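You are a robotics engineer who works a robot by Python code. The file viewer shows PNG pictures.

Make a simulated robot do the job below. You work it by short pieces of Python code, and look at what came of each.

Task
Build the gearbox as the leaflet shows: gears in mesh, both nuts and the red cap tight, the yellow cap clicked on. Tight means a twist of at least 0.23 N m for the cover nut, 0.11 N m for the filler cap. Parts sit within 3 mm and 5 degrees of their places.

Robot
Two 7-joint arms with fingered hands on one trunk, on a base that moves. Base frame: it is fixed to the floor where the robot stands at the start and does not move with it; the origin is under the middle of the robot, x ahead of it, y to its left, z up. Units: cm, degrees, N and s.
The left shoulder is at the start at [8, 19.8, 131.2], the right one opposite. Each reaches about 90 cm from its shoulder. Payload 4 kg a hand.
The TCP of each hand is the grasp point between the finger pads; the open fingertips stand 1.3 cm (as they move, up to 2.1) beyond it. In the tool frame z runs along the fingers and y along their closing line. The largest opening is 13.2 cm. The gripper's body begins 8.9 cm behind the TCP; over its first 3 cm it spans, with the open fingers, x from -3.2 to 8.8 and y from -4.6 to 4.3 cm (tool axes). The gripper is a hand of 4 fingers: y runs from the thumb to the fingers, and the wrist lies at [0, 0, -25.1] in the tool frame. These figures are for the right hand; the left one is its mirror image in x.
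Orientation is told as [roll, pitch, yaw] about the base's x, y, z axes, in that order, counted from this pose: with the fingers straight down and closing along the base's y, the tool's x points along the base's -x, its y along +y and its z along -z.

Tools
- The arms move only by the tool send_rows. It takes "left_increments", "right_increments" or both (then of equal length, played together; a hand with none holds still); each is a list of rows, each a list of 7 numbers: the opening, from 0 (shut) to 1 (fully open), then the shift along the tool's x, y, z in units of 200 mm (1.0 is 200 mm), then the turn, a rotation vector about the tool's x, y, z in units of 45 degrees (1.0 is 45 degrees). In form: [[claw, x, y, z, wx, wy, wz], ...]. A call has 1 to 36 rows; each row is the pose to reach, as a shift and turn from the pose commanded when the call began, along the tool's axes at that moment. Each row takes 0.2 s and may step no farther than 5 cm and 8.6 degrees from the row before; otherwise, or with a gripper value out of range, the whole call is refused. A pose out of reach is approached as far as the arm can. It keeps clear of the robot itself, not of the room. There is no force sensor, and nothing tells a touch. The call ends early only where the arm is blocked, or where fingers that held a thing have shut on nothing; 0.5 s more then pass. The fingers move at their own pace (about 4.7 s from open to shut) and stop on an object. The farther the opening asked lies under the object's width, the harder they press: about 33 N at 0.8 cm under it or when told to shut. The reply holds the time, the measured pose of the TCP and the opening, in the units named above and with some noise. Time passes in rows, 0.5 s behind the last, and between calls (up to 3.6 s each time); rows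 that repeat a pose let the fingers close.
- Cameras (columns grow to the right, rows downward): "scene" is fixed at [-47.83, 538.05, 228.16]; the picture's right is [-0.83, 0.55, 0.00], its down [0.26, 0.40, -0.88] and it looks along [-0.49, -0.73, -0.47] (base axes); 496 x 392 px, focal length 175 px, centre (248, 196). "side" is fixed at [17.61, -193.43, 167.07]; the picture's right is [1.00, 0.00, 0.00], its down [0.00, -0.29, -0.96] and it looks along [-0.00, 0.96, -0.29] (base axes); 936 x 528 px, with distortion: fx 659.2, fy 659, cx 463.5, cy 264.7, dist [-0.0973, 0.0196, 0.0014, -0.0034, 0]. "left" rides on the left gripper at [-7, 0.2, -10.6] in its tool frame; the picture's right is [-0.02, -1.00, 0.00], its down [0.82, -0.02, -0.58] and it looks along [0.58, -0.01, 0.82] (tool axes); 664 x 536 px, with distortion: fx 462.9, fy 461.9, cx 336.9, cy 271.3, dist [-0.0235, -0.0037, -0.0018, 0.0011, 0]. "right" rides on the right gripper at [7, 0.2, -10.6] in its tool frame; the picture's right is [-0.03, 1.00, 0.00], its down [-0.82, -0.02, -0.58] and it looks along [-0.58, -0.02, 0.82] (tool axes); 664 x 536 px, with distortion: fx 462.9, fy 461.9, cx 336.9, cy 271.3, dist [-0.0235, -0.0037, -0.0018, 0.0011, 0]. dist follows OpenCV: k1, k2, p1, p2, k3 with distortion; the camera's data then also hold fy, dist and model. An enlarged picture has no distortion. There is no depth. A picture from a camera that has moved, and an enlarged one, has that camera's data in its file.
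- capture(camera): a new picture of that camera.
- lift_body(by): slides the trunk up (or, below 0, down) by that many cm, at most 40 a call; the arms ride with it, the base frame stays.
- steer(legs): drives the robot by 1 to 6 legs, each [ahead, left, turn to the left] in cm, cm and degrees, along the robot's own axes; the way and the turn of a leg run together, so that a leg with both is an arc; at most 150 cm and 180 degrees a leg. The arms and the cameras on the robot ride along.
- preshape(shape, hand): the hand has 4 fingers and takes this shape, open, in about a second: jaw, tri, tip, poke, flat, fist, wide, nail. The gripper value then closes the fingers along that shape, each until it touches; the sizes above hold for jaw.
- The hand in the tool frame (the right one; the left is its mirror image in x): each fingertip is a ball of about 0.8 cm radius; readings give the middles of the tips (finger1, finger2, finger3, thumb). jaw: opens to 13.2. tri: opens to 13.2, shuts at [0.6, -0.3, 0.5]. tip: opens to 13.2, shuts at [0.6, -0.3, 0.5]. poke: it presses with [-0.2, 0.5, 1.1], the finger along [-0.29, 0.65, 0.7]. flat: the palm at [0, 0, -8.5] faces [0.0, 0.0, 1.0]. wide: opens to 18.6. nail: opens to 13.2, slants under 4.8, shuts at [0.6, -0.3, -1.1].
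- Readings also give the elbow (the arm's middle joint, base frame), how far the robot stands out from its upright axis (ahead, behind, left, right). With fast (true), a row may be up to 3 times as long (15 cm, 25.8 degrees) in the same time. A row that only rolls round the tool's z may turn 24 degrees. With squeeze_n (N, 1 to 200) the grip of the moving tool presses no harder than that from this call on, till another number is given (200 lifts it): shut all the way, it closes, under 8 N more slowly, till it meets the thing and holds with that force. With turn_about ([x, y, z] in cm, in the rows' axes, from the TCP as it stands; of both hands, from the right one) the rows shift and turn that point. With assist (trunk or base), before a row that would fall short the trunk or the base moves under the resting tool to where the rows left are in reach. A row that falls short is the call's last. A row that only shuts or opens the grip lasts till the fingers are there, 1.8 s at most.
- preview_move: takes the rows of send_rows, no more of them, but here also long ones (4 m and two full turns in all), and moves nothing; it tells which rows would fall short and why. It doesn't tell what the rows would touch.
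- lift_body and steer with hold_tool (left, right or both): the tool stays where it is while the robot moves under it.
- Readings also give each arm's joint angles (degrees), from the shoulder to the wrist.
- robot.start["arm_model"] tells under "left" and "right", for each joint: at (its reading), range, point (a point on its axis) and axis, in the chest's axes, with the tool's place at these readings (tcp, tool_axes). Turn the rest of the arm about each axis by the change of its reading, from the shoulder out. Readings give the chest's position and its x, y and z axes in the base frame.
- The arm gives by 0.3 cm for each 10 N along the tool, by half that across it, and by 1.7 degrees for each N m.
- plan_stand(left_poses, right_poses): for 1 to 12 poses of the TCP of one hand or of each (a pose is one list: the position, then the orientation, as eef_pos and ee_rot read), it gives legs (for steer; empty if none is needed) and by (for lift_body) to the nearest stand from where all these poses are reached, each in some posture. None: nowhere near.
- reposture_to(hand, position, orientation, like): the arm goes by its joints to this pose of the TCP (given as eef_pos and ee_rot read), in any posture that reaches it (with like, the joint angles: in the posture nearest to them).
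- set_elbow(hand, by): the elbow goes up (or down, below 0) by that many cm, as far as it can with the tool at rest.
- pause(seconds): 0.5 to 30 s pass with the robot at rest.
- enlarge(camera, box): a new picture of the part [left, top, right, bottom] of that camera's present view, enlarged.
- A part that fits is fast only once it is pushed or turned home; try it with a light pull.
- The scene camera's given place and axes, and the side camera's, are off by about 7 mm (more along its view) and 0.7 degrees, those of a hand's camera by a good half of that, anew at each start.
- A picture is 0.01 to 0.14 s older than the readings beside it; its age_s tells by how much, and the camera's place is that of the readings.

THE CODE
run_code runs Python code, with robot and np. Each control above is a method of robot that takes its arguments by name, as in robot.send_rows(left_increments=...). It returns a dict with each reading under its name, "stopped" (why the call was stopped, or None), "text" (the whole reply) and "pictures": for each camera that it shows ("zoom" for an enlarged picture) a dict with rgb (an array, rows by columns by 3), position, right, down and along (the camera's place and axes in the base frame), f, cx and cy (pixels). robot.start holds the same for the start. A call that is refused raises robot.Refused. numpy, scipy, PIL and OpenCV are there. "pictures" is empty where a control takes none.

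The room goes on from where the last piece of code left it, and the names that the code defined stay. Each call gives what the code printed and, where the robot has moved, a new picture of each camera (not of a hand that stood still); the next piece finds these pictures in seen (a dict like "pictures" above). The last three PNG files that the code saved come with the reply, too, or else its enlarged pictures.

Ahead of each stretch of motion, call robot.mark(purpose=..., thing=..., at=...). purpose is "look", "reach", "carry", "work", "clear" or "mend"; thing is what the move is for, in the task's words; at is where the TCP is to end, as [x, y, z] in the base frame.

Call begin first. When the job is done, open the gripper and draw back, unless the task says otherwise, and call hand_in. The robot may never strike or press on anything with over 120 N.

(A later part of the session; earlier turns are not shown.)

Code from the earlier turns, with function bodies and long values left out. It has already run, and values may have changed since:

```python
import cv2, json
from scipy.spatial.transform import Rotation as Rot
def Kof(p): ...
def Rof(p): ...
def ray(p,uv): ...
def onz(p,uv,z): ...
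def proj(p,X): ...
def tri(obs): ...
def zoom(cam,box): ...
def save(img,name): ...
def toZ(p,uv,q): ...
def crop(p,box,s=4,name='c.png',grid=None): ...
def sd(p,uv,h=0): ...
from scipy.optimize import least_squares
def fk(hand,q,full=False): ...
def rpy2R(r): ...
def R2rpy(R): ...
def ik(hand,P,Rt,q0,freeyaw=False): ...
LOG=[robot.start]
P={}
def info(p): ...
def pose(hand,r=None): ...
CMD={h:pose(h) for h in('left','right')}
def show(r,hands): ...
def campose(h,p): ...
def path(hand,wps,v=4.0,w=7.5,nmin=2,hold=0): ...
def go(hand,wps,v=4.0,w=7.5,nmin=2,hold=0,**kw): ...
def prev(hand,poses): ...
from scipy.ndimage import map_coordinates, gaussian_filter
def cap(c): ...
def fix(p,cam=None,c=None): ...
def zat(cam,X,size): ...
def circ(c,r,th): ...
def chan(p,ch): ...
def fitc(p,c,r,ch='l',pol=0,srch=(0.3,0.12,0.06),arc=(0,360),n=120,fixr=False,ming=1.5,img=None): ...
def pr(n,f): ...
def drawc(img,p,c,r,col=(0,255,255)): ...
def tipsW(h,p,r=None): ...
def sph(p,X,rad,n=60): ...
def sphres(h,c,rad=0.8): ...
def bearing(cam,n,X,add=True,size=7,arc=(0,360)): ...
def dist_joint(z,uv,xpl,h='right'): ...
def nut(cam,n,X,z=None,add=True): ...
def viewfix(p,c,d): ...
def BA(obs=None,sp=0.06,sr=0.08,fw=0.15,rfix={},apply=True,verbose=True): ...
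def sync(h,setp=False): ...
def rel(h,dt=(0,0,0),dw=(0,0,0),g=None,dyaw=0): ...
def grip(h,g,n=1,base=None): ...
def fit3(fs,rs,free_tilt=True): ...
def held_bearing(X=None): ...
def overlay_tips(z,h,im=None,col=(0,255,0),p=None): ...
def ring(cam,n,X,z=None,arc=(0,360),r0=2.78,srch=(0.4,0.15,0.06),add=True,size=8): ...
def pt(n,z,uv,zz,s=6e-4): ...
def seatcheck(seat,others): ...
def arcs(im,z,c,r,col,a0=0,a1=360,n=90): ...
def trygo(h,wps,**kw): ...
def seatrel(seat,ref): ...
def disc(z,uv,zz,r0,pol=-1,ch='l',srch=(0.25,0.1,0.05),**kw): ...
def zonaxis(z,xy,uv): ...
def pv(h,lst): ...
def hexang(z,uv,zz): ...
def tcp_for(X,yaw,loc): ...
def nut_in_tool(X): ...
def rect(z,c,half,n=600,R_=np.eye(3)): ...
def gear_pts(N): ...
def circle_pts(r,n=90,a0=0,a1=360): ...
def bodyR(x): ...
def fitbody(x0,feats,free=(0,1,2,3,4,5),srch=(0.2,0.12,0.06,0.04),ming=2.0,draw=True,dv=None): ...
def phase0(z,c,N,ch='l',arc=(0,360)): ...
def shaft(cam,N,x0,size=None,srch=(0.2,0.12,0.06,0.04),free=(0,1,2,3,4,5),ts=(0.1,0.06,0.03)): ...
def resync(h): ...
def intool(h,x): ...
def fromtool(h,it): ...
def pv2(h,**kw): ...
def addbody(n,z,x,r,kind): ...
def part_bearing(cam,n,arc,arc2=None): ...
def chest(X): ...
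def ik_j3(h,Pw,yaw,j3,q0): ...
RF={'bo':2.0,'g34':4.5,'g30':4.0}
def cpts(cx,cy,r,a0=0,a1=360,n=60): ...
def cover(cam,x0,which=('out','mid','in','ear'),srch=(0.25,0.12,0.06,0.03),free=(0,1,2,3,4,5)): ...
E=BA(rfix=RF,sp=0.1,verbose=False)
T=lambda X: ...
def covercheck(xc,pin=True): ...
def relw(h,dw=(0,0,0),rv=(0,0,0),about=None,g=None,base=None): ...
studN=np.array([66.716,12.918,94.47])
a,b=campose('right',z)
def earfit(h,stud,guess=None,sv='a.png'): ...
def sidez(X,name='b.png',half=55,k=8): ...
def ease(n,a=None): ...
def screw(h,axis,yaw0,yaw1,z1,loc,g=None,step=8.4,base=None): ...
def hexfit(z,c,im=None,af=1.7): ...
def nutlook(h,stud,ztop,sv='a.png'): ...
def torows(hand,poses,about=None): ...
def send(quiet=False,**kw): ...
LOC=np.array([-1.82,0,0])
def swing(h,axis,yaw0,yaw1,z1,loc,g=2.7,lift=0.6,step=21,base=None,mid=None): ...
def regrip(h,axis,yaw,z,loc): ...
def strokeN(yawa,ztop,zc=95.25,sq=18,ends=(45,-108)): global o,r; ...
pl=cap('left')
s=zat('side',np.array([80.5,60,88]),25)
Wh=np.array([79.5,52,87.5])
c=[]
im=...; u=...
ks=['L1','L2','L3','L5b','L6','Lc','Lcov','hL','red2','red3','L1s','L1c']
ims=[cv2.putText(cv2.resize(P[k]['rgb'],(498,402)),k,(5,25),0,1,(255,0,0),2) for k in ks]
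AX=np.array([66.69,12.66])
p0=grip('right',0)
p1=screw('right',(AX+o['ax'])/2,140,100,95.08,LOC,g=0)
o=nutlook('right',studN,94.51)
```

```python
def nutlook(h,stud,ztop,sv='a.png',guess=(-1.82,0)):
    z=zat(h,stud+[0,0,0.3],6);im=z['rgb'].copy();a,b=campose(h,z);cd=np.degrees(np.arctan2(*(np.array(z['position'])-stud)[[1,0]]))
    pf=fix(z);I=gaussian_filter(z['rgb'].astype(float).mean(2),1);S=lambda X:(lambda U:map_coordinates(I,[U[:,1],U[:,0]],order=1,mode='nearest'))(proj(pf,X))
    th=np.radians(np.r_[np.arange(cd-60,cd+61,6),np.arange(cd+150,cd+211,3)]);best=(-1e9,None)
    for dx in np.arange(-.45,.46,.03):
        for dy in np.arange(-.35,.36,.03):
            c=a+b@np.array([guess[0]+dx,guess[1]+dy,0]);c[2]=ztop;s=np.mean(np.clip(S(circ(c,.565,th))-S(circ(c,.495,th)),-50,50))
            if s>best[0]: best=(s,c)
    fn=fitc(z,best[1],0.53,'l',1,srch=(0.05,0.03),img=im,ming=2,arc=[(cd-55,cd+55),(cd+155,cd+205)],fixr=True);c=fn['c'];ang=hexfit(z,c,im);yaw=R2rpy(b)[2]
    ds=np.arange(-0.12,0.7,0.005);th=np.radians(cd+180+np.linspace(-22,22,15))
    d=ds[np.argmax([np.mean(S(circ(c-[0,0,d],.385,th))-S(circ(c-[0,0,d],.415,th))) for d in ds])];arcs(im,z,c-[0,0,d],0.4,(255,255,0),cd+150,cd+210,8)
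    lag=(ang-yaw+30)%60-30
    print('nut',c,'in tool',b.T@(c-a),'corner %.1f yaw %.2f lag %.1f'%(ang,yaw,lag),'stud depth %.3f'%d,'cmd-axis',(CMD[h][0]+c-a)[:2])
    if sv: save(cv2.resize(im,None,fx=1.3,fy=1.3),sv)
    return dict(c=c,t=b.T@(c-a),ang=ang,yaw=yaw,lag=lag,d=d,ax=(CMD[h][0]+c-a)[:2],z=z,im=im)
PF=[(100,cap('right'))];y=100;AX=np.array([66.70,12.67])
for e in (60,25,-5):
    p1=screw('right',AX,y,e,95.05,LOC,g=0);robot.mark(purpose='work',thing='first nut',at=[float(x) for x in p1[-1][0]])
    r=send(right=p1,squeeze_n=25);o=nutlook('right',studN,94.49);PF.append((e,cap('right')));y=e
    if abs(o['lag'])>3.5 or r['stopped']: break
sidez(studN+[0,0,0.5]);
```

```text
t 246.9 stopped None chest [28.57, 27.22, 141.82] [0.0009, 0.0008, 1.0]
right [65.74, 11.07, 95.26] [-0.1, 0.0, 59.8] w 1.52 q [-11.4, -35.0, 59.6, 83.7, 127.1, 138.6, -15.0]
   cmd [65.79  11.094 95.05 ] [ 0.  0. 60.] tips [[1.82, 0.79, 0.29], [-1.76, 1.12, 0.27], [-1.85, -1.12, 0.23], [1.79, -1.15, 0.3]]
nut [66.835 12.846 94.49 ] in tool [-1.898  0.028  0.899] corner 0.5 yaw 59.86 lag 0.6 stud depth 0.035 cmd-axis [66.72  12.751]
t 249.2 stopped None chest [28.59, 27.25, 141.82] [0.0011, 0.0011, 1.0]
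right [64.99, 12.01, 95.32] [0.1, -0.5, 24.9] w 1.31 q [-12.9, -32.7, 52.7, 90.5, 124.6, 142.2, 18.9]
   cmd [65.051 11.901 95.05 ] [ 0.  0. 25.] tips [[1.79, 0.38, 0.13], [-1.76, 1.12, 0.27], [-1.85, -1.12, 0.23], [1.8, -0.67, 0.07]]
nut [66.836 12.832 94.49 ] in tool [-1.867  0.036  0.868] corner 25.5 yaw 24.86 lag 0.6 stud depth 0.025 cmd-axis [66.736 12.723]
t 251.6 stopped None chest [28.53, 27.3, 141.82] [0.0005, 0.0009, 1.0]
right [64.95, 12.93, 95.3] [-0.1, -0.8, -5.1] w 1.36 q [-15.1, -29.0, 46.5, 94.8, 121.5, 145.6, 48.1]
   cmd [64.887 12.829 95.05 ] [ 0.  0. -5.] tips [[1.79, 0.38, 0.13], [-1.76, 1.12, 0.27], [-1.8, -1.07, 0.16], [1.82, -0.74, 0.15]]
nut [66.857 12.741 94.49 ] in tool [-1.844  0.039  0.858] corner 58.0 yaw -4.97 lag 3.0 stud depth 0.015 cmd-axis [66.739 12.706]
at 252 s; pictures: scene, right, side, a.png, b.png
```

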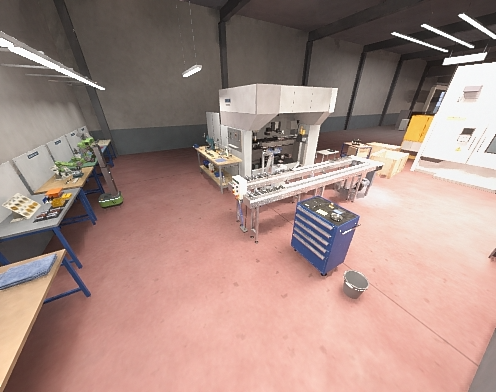

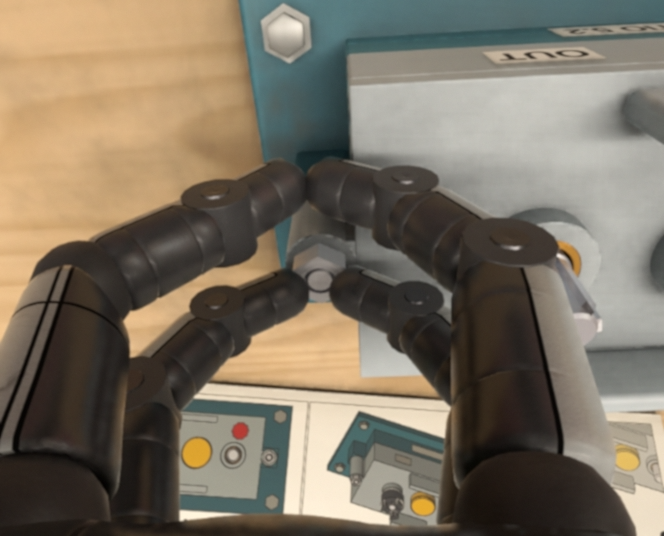

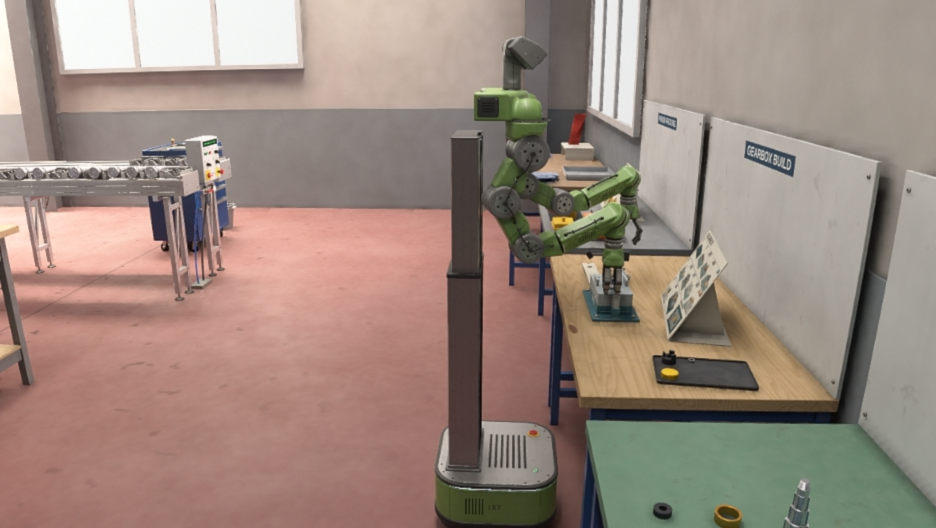

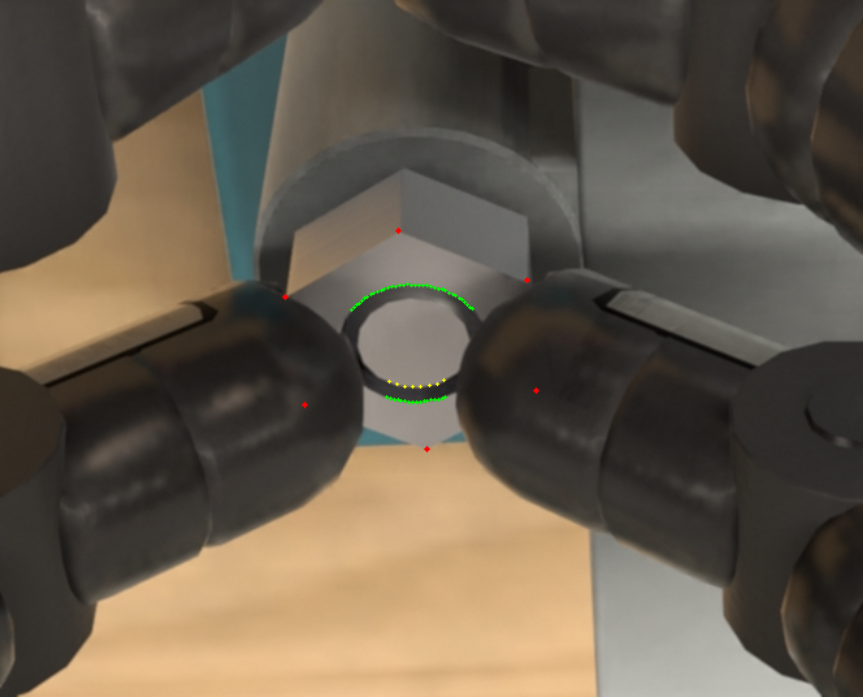

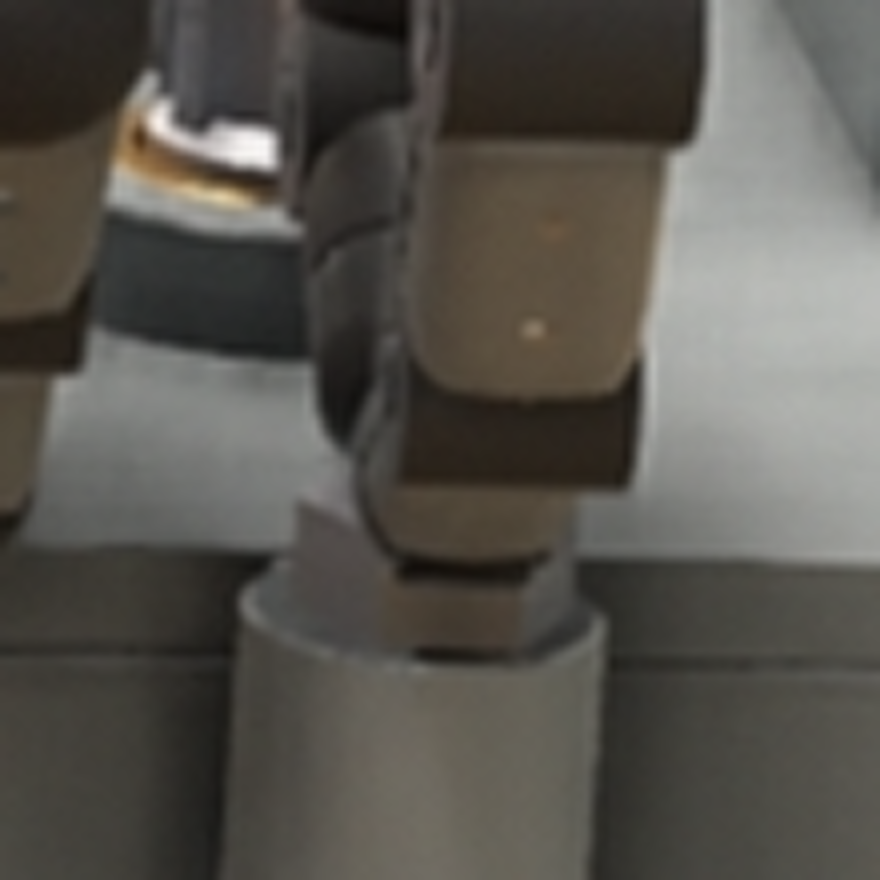

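```python
for e in (-20,-35,-50):
    p1=screw('right',AX,y,e,95.05,LOC,g=0);robot.mark(purpose='work',thing='first nut',at=[float(x) for x in p1[-1][0]])
    r=send(right=p1,squeeze_n=33);o=nutlook('right',studN,94.47);PF.append((e,cap('right')));y=e
    if abs(o['lag'])>7 or r['stopped']: break
sidez(studN+[0,0,0.5]);
```

```text
t 253.2 stopped None chest [28.56, 27.28, 141.83] [0.0007, 0.0007, 1.0]
right [65.07, 13.3, 95.28] [0.1, -0.7, -20.1] w 1.36 q [-15.9, -26.9, 43.5, 96.6, 119.8, 147.6, 62.3]
   cmd [64.99  13.292 95.05 ] [  0.   0. -20.] tips [[1.82, 0.67, 0.32], [-1.76, 1.12, 0.27], [-1.8, -1.07, 0.16], [1.79, -1.02, 0.26]]
nut [66.827 12.841 94.47 ] in tool [-1.868  0.06   0.932] corner 40.5 yaw -20.00 lag 0.5 stud depth 0.005 cmd-axis [66.776 12.707]
t 254.7 stopped None chest [28.65, 27.31, 141.75] [0.001, 0.0008, 1.0]
right [65.13, 13.77, 95.28] [0.1, -0.6, -34.9] w 1.53 q [-16.7, -24.5, 40.4, 98.0, 118.1, 149.6, 76.3]
   cmd [65.209 13.714 95.05 ] [  0.   0. -35.] tips [[1.86, 0.49, 0.1], [-1.76, 1.12, 0.27], [-1.8, -1.07, 0.16], [1.75, -0.62, -0.02]]
nut [66.953 12.75  94.47 ] in tool [-1.918  0.045  0.99 ] corner 25.5 yaw -34.83 lag 0.3 stud depth -0.010 cmd-axis [66.819 12.653]
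t 256.2 stopped None chest [28.7, 27.31, 141.75] [0.0013, 0.0008, 1.0]
right [65.54, 14.08, 95.33] [0.3, -0.6, -50.0] w 1.48 q [-17.2, -22.3, 37.4, 99.6, 116.4, 151.5, 90.1]
   cmd [65.53  14.064 95.05 ] [  0.   0. -50.] tips [[1.84, 0.61, 0.21], [-1.75, 1.13, 0.32], [-1.82, -1.0, 0.28], [1.8, -0.96, 0.19]]
nut [66.827 12.752 94.47 ] in tool [-1.85   0.092  0.943] corner 10.5 yaw -49.79 lag 0.3 stud depth -0.010 cmd-axis [66.806 12.706]
at 257 s; pictures: scene, right, side, a.png, b.png
```

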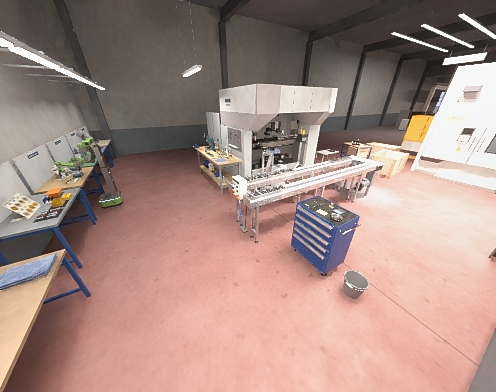

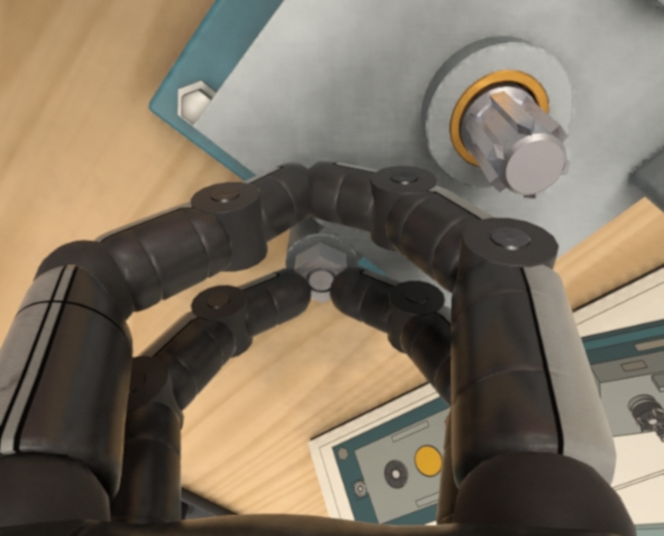

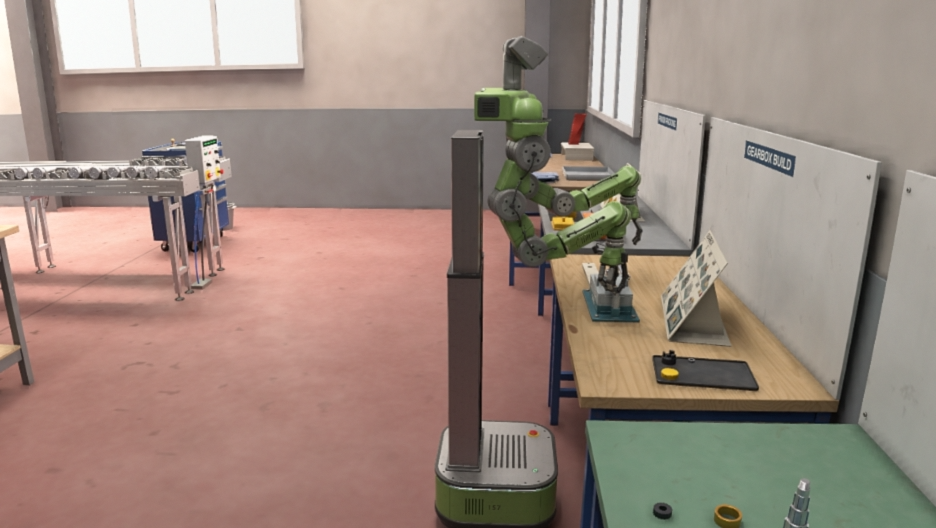

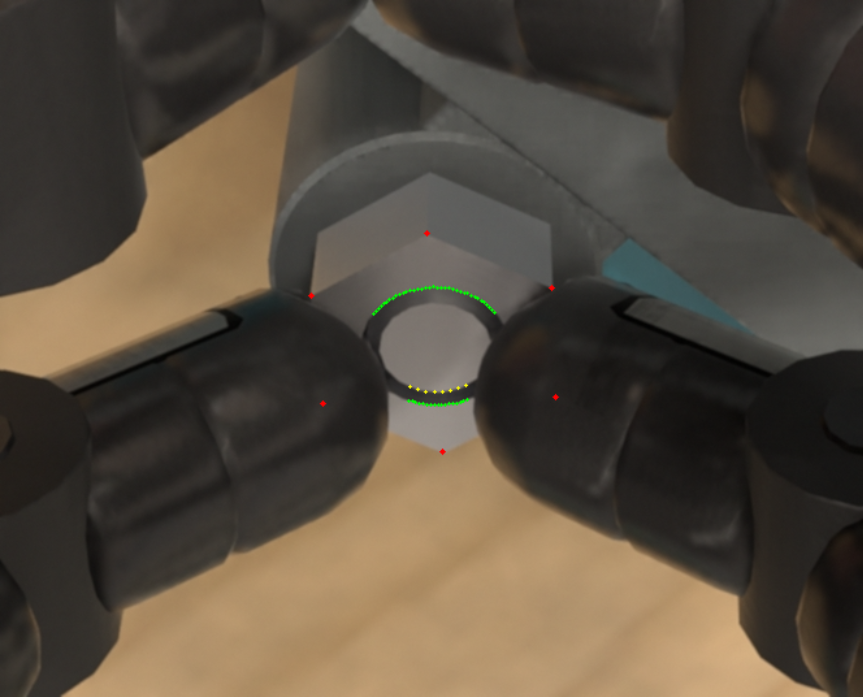

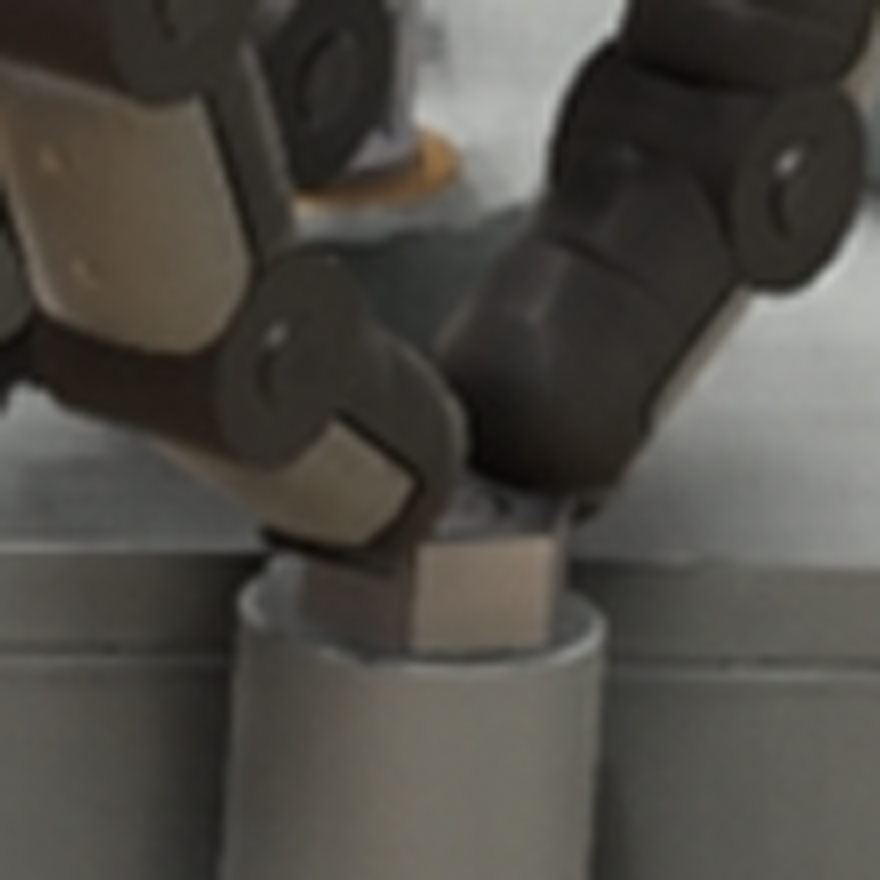

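```python
AX=np.array([66.74,12.64])
for e in (-70,-90,-108):
    p1=screw('right',AX,y,e,95.02,LOC,g=0);robot.mark(purpose='work',thing='first nut',at=[float(x) for x in p1[-1][0]])
    r=send(right=p1,squeeze_n=33);o=nutlook('right',studN,94.45);PF.append((e,cap('right')));y=e
    if abs(o['lag'])>5 or r['stopped']: break
sidez(studN+[0,0,0.5]);
```

```text
t 258.2 stopped None chest [28.62, 27.34, 141.76] [0.0008, 0.001, 1.0]
right [65.99, 14.46, 95.38] [0.3, -0.6, -70.2] w 1.6 q [-17.6, -18.6, 33.0, 101.2, 114.3, 154.0, 108.5]
   cmd [66.118 14.35  95.02 ] [  0.   0. -70.] tips [[1.84, 0.61, 0.21], [-1.75, 1.13, 0.32], [-1.74, -0.98, 0.22], [1.81, -0.92, 0.07]]
nut [66.904 12.634 94.45 ] in tool [-1.938  0.13   1.021] corner 51.5 yaw -69.89 lag 1.4 stud depth -0.025 cmd-axis [66.918 12.567]
t 260.1 stopped None chest [28.53, 27.43, 141.8] [0.0006, 0.0013, 1.0]
right [66.59, 14.56, 95.3] [0.3, -0.4, -89.9] w 1.58 q [-17.4, -15.0, 29.0, 102.3, 111.9, 156.9, 125.7]
   cmd [66.74 14.46 95.02] [  0.   0. -90.] tips [[1.78, 0.46, 0.04], [-1.75, 1.13, 0.32], [-1.79, -1.07, 0.22], [1.83, -0.7, 0.13]]
nut [66.795 12.543 94.45 ] in tool [-1.906  0.105  1.04 ] corner 39.5 yaw -89.85 lag 9.3 stud depth -0.030 cmd-axis [66.857 12.547]
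at 261 s; pictures: scene, right, side, a.png, b.png
```

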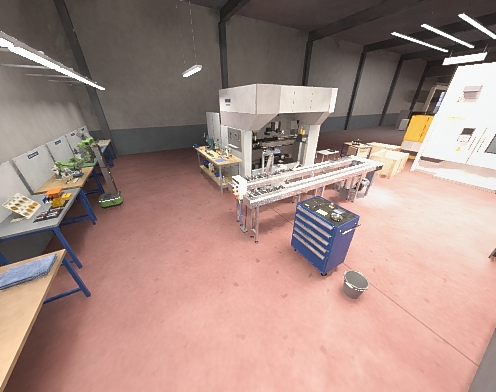

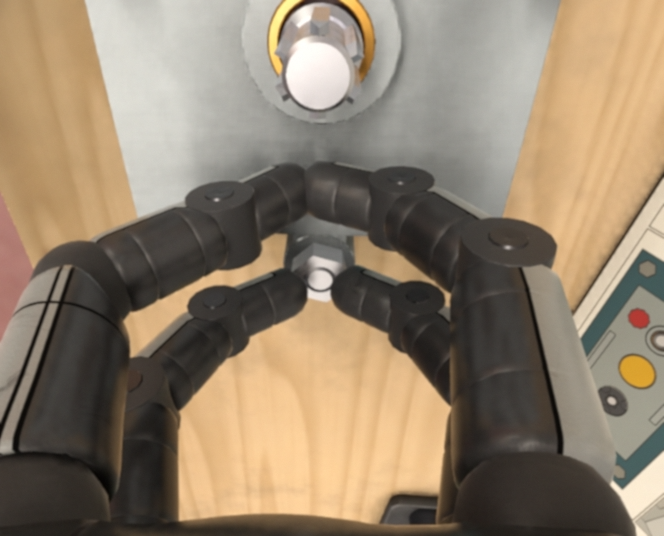

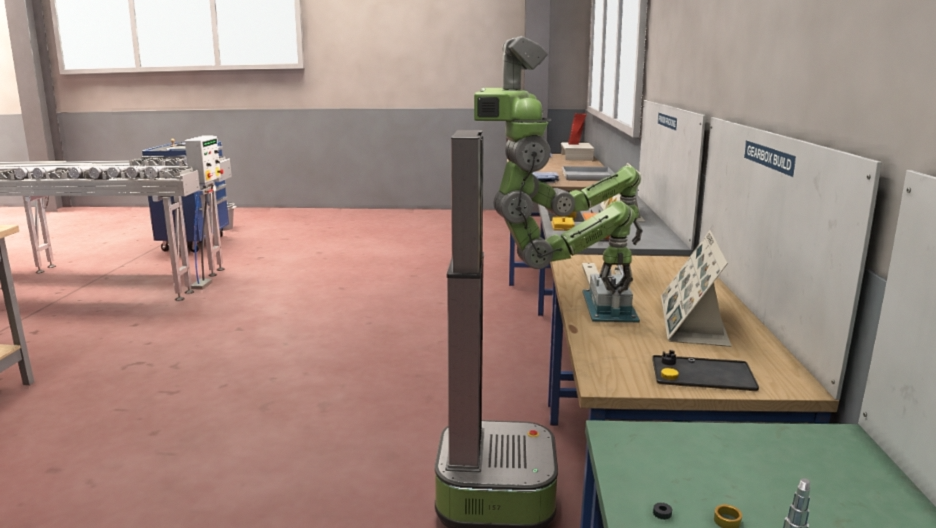

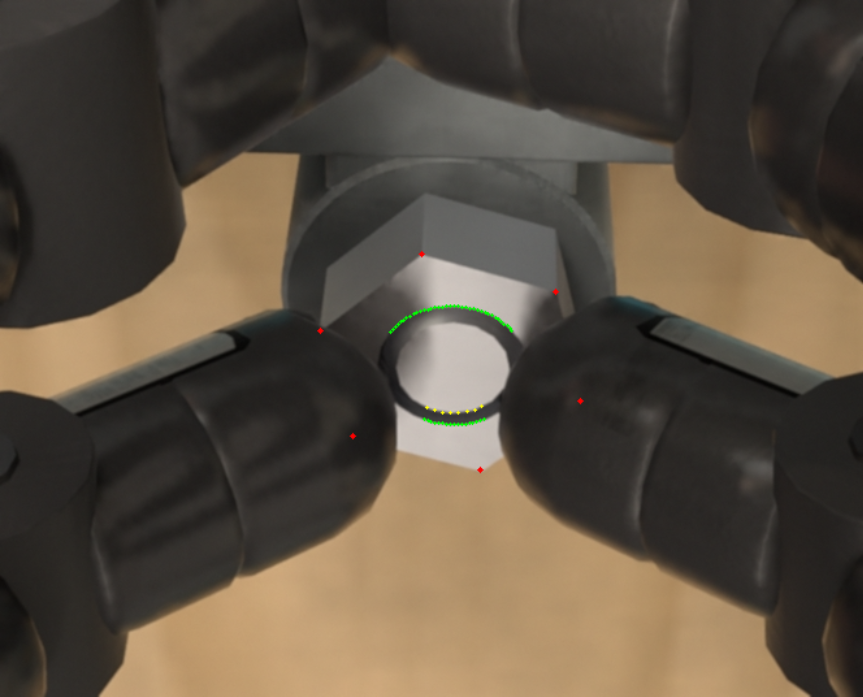

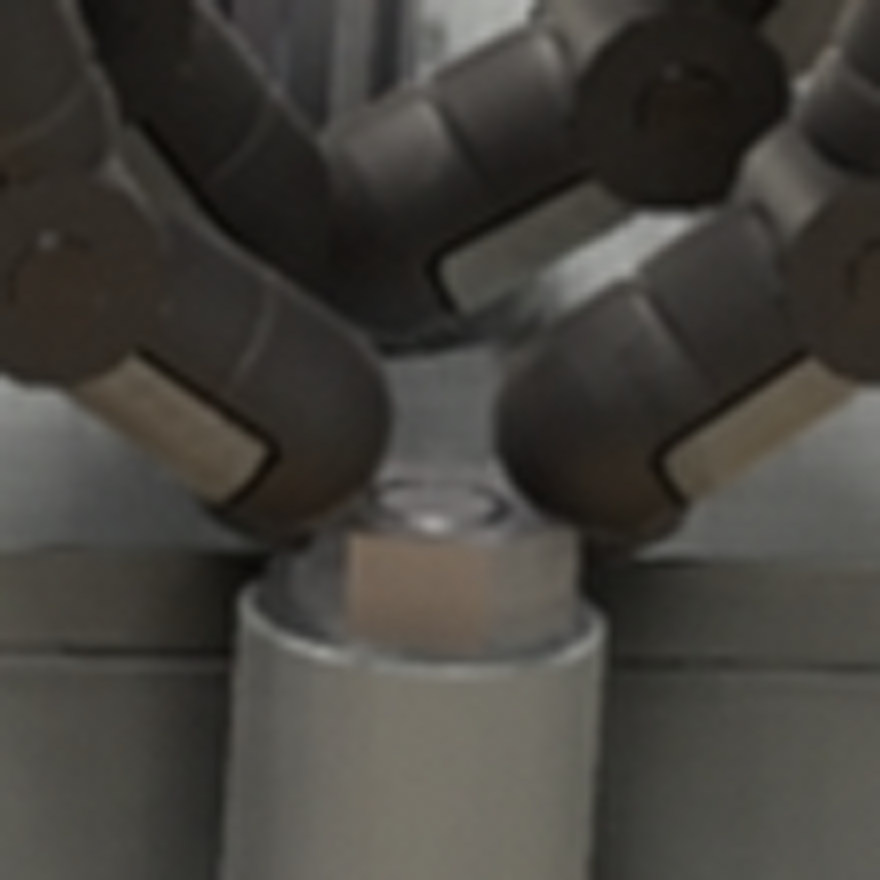

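```python
p1=screw('right',AX,y,-98,95.28,LOC,g=0);robot.mark(purpose='work',thing='first nut',at=[float(x) for x in p1[-1][0]])
r=send(right=p1,squeeze_n=33);o=nutlook('right',studN,94.45);y=-98
BOXES=[[60,0,400,200],[400,0,664,220],[540,220,664,536],[130,300,460,520]]
def snaps(h,boxes=BOXES): return [cap(h)]+[zoom(h,b) for b in boxes]
G1=snaps('right');s1=zat('side',studN+[0,0,8],7)
robot.mark(purpose='clear',thing='first nut',at=[float(x) for x in p1[-1][0]])
r=send(right=grip('right',2.7));o2=nutlook('right',studN,94.45,'c.png');G2=snaps('right');s2=zat('side',studN+[0,0,8],7);sidez(studN+[0,0,0.5]);
```

```text
t 261.7 stopped None chest [28.76, 27.26, 141.76] [0.0012, 0.0005, 1.0]
right [66.93, 14.48, 95.31] [0.1, -0.2, -98.1] w 1.47 q [-17.1, -13.7, 27.7, 102.6, 110.6, 158.4, 132.3]
   cmd [66.993 14.442 95.28 ] [  0.   0. -98.] tips [[1.78, 0.46, 0.04], [-1.75, 1.13, 0.32], [-1.72, -1.25, 0.3], [1.77, -0.57, 0.12]]
nut [66.749 12.498 94.45 ] in tool [-1.844  0.02   1.124] corner 39.5 yaw -98.01 lag 17.5 stud depth -0.030 cmd-axis [66.759 12.609]
t 263.5 stopped None chest [28.63, 27.33, 141.71] [0.0018, 0.0005, 1.0]
right [66.9, 14.53, 95.13] [-0.1, 0.0, -97.9] w 3.08 q [-17.0, -13.6, 27.0, 103.1, 111.4, 157.8, 132.8]
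   cmd [66.993 14.442 95.28 ] [  0.   0. -98.] tips [[1.75, 2.37, 0.51], [-1.83, 2.21, 0.48], [-1.82, -2.13, 0.46], [1.78, -2.41, 0.53]]
nut [66.731 12.486 94.45 ] in tool [-1.848  0.078  0.819] corner 40.5 yaw -97.88 lag 18.4 stud depth -0.010 cmd-axis [66.818 12.6  ]
at 264 s; pictures: scene, right, side, a.png, c.png, b.png
```

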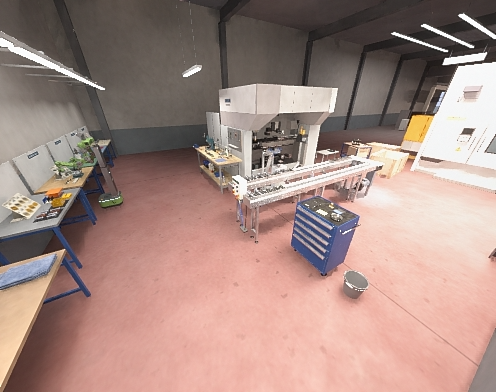

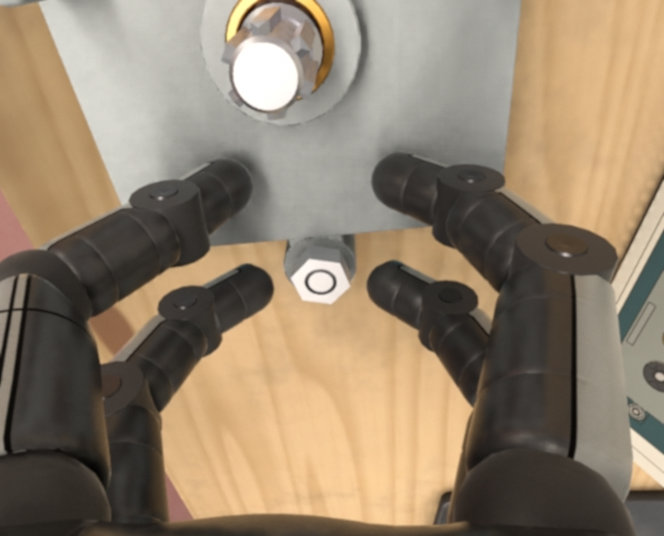

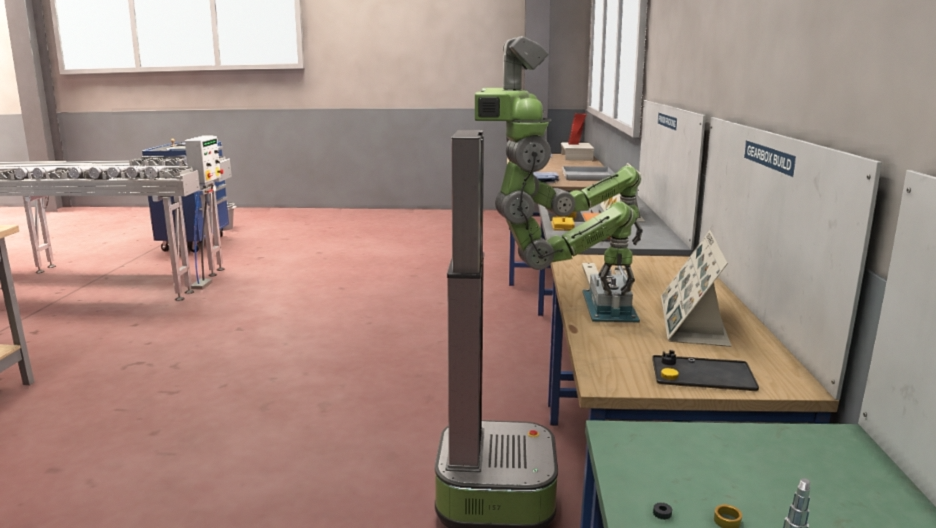

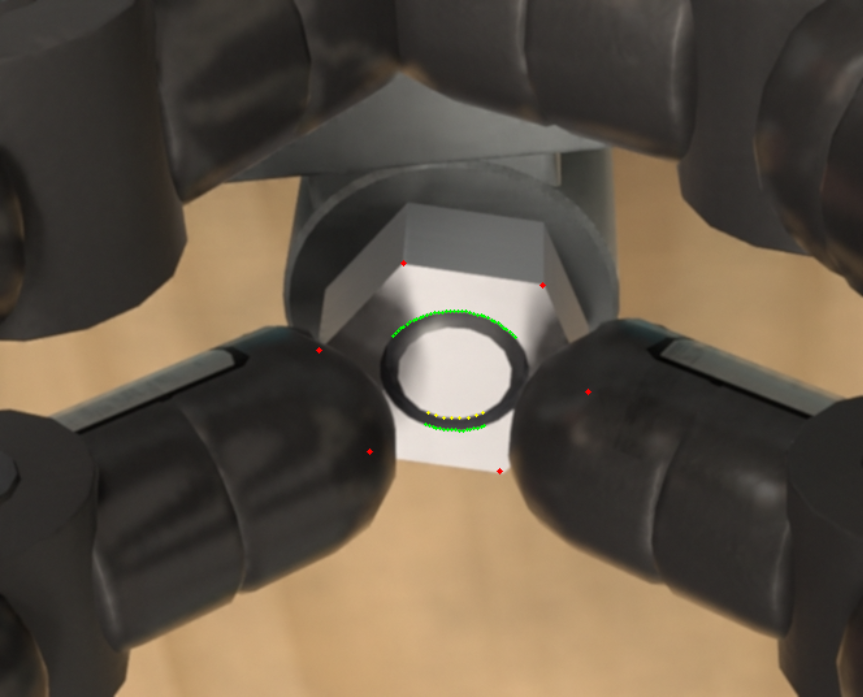

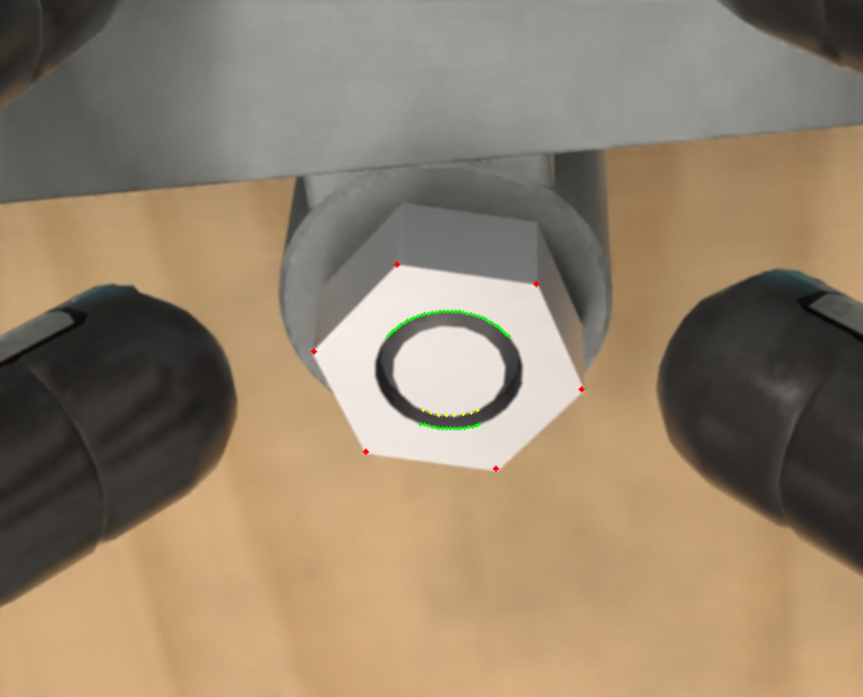

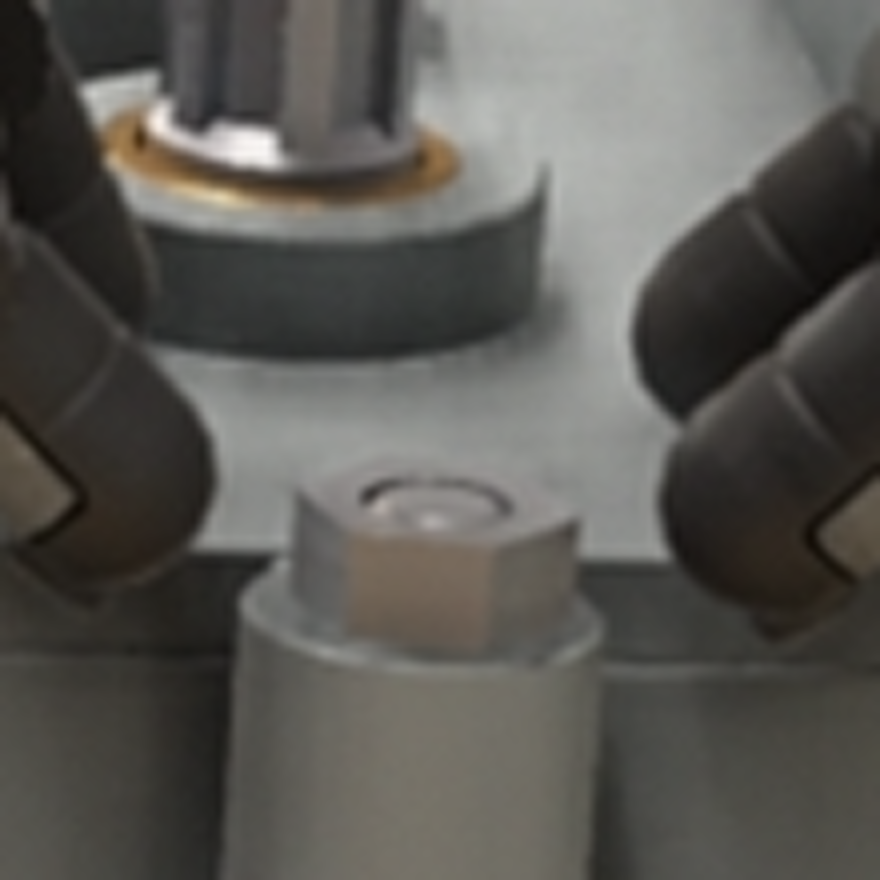

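```python
def bp(p,s1=1.0,s2=5):
    I=np.log(p['rgb'].astype(float).mean(2)+10);return gaussian_filter(I,s1)-gaussian_filter(I,s2)
def relpose(h,pA,pB,regs):
    """true pose change of the tool from picture A to B; regs: (polygon in A, plane z)"""
    fA=fix(pA);A=bp(pA);B=bp(pB);a,b=campose(h,pA);X=[];V=[];W=[]
    for poly,zz in regs:
        m=np.zeros(A.shape,np.uint8);cv2.fillPoly(m,[np.array(poly,np.int32)],1);v,u=np.nonzero(m);X.append(onz(fA,np.c_[u,v].astype(float),zz));V.append(A[v,u]);W.append(np.full(len(u),1/A[v,u].std()))
    X=np.vstack(X);V=np.concatenate(V);W=np.concatenate(W)
    def res(x,Bi):
        Y=(X-a-x[:3])@Rot.from_rotvec(x[3:],degrees=True).as_matrix()+a;U=proj(fA,Y);return (map_coordinates(Bi,[U[:,1],U[:,0]],order=3,mode='nearest')-V)*W
    a2,b2=campose(h,pB);x=np.r_[a2-a,Rot.from_matrix(b2@b.T).as_rotvec(degrees=True)]
    s=least_squares(res,x,args=(B,),loss='soft_l1',f_scale=0.3,diff_step=None,x_scale=0.1);C=np.linalg.inv(s.jac.T@s.jac)*s.fun.var()*12
    return s.x,np.sqrt(np.diag(C)),s.fun.std()
regs=[([(190,360),(430,360),(460,500),(160,500)],85.15),([(545,5),(660,5),(660,150),(600,205),(545,170)],85.15),([(3,30),(45,30),(85,190),(40,215),(3,150)],85.15),
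 ([(38,15),(68,15),(122,170),(92,170)],93.7),([(505,10),(535,10),(520,160),(490,160)],93.7),([(240,228),(280,228),(280,252),(240,255)],93.7),([(362,222),(385,222),(385,245),(362,245)],93.7),([(228,40),(302,40),(302,112),(228,112)],97.5)]
print(relpose('right',G1[0],G2[0],regs))
print(relpose('right',G1[0],G2[0],regs[:5]))
im=G1[0]['rgb'].copy()
for pl_,_ in regs: cv2.polylines(im,[np.array(pl_,np.int32)],True,(0,255,0),1)
save(np.hstack([im,G2[0]['rgb']]),'a.png')
```

```text
Traceback (most recent call last):
  File "code112", line 16, in <module>
    print(relpose('right',G1[0],G2[0],regs))
          ~~~~~~~^^^^^^^^^^^^^^^^^^^^^^^^^^
  File "code112", line 5, in relpose
    fA=fix(pA);A=bp(pA);B=bp(pB);a,b=campose(h,pA);X=[];V=[];W=[]
  File "code10", line 7, in fix
    cam=cam or p['cam'];c=COR[cam] if c is None else c
               ~^^^^^^^
KeyError: 'cam'
at 264 s; pictures: none, as the robot has not moved
```

```python
_cap=cap
def cap(c):
    p=_cap(c);p['cam']=c;return p
for p in [G1[0],G2[0]]+[q_[1] for q_ in PF]: p['cam']='right'
pl['cam']='left'
print(relpose('right',G1[0],G2[0],regs))
print(relpose('right',G1[0],G2[0],regs[:5]))
print(PF[-1][0],relpose('right',G2[0],PF[-1][1],[regs[0],([(560,30),(640,30),(640,120),(560,150)],85.15),regs[3],regs[4]]))
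im=G1[0]['rgb'].copy()
for pl_,_ in regs: cv2.polylines(im,[np.array(pl_,np.int32)],True,(0,255,0),1)
save(np.hstack([im,G2[0]['rgb']]),'a.png')
```

```text
(array([-0.046,  0.04 , -0.238,  0.201,  0.135,  0.008]), array([0.003, 0.003, 0.004, 0.026, 0.013, 0.02 ]), np.float64(0.8102219624746393))
(array([-0.045,  0.033, -0.238,  0.217,  0.138,  0.007]), array([0.004, 0.01 , 0.004, 0.04 , 0.019, 0.02 ]), np.float64(0.827994812751975))
-90 (array([-0.204,  0.16 ,  0.214, -0.307, -0.224,  7.936]), array([0.013, 0.024, 0.015, 0.051, 0.065, 0.025]), np.float64(1.4840221716925162))
at 264 s; pictures: a.png
```

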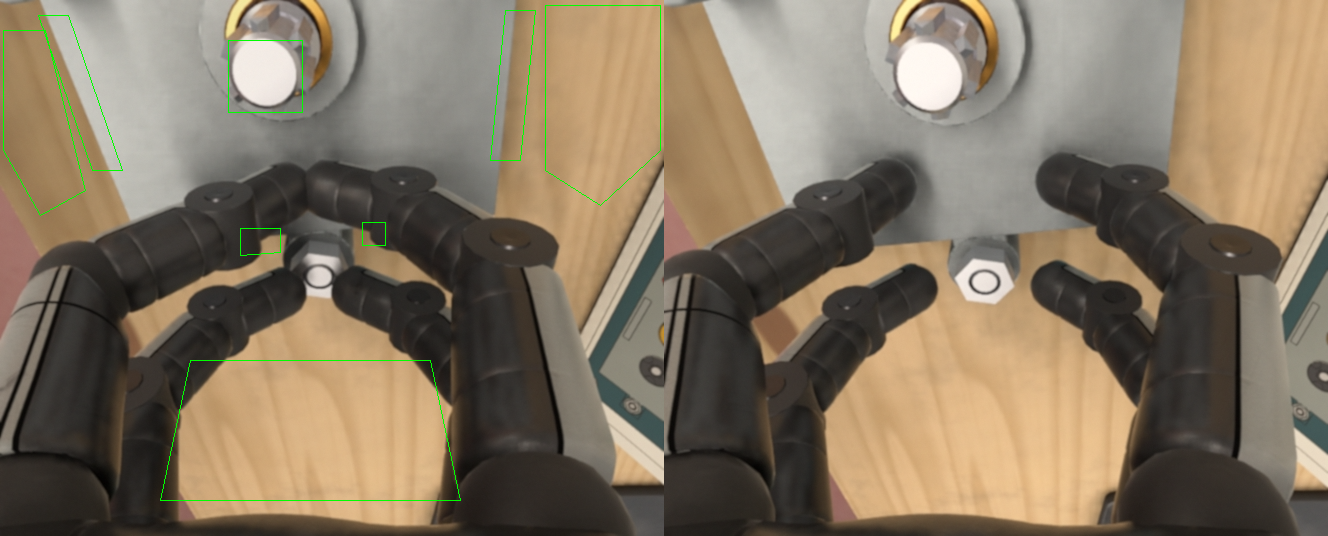

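```python
print(RF);print({k:np.round(v,2) for k,v in E.items()} if isinstance(E,dict) else E)
a,b=campose('right',G2[0])
s=zat('side',a+[0,0,2],7)
# view of the tool's plane x=-1.82, anchored on the nut
u=np.ravel(proj(fix(s),o2['c']));print(u)
Rv=np.c_[-b[:,1] if b[0,1]<0 else b[:,1],-b[:,2],b[:,0]]
im=rect(s,a+b@np.array([-1.82,0,-2]),7,1400,Rv)
for k in range(-7,8):
    cv2.line(im,(700+100*k,0),(700+100*k,1400),(0,255,0),1);cv2.line(im,(0,700+100*k),(1400,700+100*k),(0,255,0),1);cv2.putText(im,str(k),(703+100*k,20),0,.6,(255,255,0),2);cv2.putText(im,str(k-2),(3,695+100*k),0,.6,(255,255,0),2)
save(im,'a.png');save(P['i2']['rgb'],'b.png')
```

```text
{'bo': 2.0, 'g34': 4.5, 'g30': 4.0}
Traceback (most recent call last):
  File "code114", line 1, in <module>
    print(RF);print({k:np.round(v,2) for k,v in E.items()} if isinstance(E,dict) else E)
                       ~~~~~~~~^^^^^
TypeError: unsupported operand type(s) for *: 'dict' and 'float'
at 264 s; pictures: none, as the robot has not moved
```

```python
print(E)
a,b=campose('right',G2[0])
s=zat('side',a+[0,0,2],7)
Rv=np.c_[-b[:,1] if b[0,1]<0 else b[:,1],-b[:,2],b[:,0]]
im=rect(s,a+b@np.array([-1.82,0,-2]),7,1400,Rv)
for k in range(-7,8):
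    cv2.line(im,(700+100*k,0),(700+100*k,1400),(0,255,0),1);cv2.line(im,(0,700+100*k),(1400,700+100*k),(0,255,0),1);cv2.putText(im,str(k),(703+100*k,20),0,.6,(255,255,0),2);cv2.putText(im,str(k-2),(3,695+100*k),0,.6,(255,255,0),2)
save(im,'a.png');save(P['i2']['rgb'],'b.png')
```

```text
{'B_in': array([67.897, 31.53 , 88.884]), 'B_mid': array([67.535, 26.013, 88.884]), 'B_out': array([67.121, 19.976, 88.884]), 'G_mid': array([67.555, 26.038, 92.469]), 'G_out': array([67.174, 19.922, 90.8  ]), 'T_in': array([68.365, 31.54 , 94.942]), 'b1': array([ 79.272, -28.541,  86.903]), 'b2': array([ 86.566, -26.995,  86.903]), 'b3': array([ 86.474, -33.826,  86.903]), 'b3m': array([ 83.819, -32.403,  86.903]), 'g116': array([67.612, 25.973, 94.495]), 'g98': array([66.979, 20.057, 92.933]), 'h22': array([68.332, 30.415, 93.593]), 'h23': array([67.722, 31.568, 89.965]), 'h41': array([67.385, 25.848, 90.321]), 'h57': array([67.249, 19.834, 90.243]), 'i_top': array([66.849, 48.032, 94.656]), 'm_top': array([67.368, 57.018, 92.375]), 'n1': array([ 81.895, -21.761,  86.309]), 'n2': array([ 93.734, -30.288,  86.309]), 'o_top': array([67.995, 68.017, 95.158]), 'red': array([77.232, 45.794, 87.657]), 's_in': array([67.849, 31.465, 88.033]), 's_mid': array([67.52 , 25.969, 88.033]), 's_out': array([67.163, 19.969, 88.033]), 'scA': array([77.09 , 43.393, 86.335]), 'scB': array([66.613, 44.259, 86.846]), 'studF': array([68.186, 37.021, 94.47 ]), 'studN': array([66.716, 12.918, 94.47 ]), 'r': {'bi': np.float64(1.407622139093988), 'bo': np.float64(1.9894286500460716), 'g30': np.float64(3.998384201964649), 'g30r': np.float64(4.006264861726046), 'g34': np.float64(4.502098734819567), 'g34r': np.float64(4.52342889218313), 'nh': np.float64(0.5278121654456109), 'pt': np.float64(4.297707896281493e-21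), 'ro': np.float64(2.7348517228543283), 'roS': np.float64(2.7952924685082112), 'ti': np.float64(0.9201201855094784)}, 'v': {('left', 10.8): array([-0.01 , -0.006, -0.007,  0.057, -0.053,  0.094]), ('left', 22.0): array([-0.087, -0.052,  0.046, -0.084, -0.018, -0.036]), ('left', 23.5): array([-0.05 , -0.025,  0.031, -0.035,  0.021,  0.018]), ('left', 41.2): array([ 0.072, -0.006,  0.07 , -0.03 , -0.068, -0.017]), ('left', 57.1): array([ 0.   , -0.045,  0.001, -0.01 ,  0.02 ,  0.015]), ('left', 59.7): array([-0.019,  0.041, -0.033,  0.063,  0.06 ,  0.056]), ('left', 65.1): array([ 0.025, -0.014, -0.014, -0.005, -0.007, -0.001]), ('left', 78.6): array([ 0.056,  0.02 ,  0.007,  0.005, -0.011, -0.004]), ('left', 98.3): array([-0.034, -0.052, -0.007, -0.009,  0.031, -0.146]), ('left', 102.6): array([ 0.017, -0.076, -0.054,  0.009, -0.014, -0.012]), ('left', 116.3): array([-0.074, -0.019,  0.014,  0.02 , -0.01 ,  0.026]), ('left', 120.3): array([ 0.04 ,  0.027, -0.046,  0.011, -0.002, -0.026]), ('left', 132.1): array([ 0.011, -0.029,  0.071, -0.015, -0.007,  0.009]), ('left', 136.2): array([ 0.024, -0.017, -0.017, -0.002, -0.003,  0.001]), ('right', 7.0): array([-0.017,  0.045, -0.038,  0.008,  0.001,  0.006]), ('right', 10.8): array([ 0.044, -0.217, -0.137,  0.037,  0.02 ,  0.077]), ('right', 12.5): array([-0.013, -0.147,  0.091, -0.002,  0.024, -0.006]), ('right', 22.0): array([-0.106,  0.084,  0.054, -0.136, -0.055, -0.04 ]), ('right', 23.5): array([ 0.053,  0.025, -0.008, -0.132,  0.007, -0.004]), ('right', 32.4): array([ 0.132, -0.059, -0.058,  0.047,  0.018, -0.063]), ('right', 41.2): array([-0.179, -0.044, -0.037, -0.067, -0.195, -0.007]), ('right', 44.2): array([ 0.053,  0.105, -0.001,  0.047,  0.038,  0.028]), ('right', 49.0): array([ 0.171,  0.141,  0.003,  0.036, -0.015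, -0.014]), ('right', 57.1): array([ 0.011,  0.098, -0.007,  0.037,  0.002,  0.053]), ('right', 59.7): array([ 0.062,  0.023,  0.035,  0.109,  0.005, -0.05 ]), ('right', 65.1): array([ 0.031, -0.087,  0.004, -0.029, -0.02 ,  0.043]), ('right', 69.0): array([ 0.033,  0.044, -0.042,  0.007, -0.001,  0.004]), ('right', 78.6): array([-0.217,  0.004,  0.067, -0.008,  0.076, -0.023]), ('right', 98.3): array([-0.147,  0.064, -0.002,  0.019,  0.069,  0.073]), ('right', 116.3): array([ 0.045,  0.147, -0.006,  0.008,  0.012, -0.087])}}
at 264 s; pictures: a.png, b.png
```

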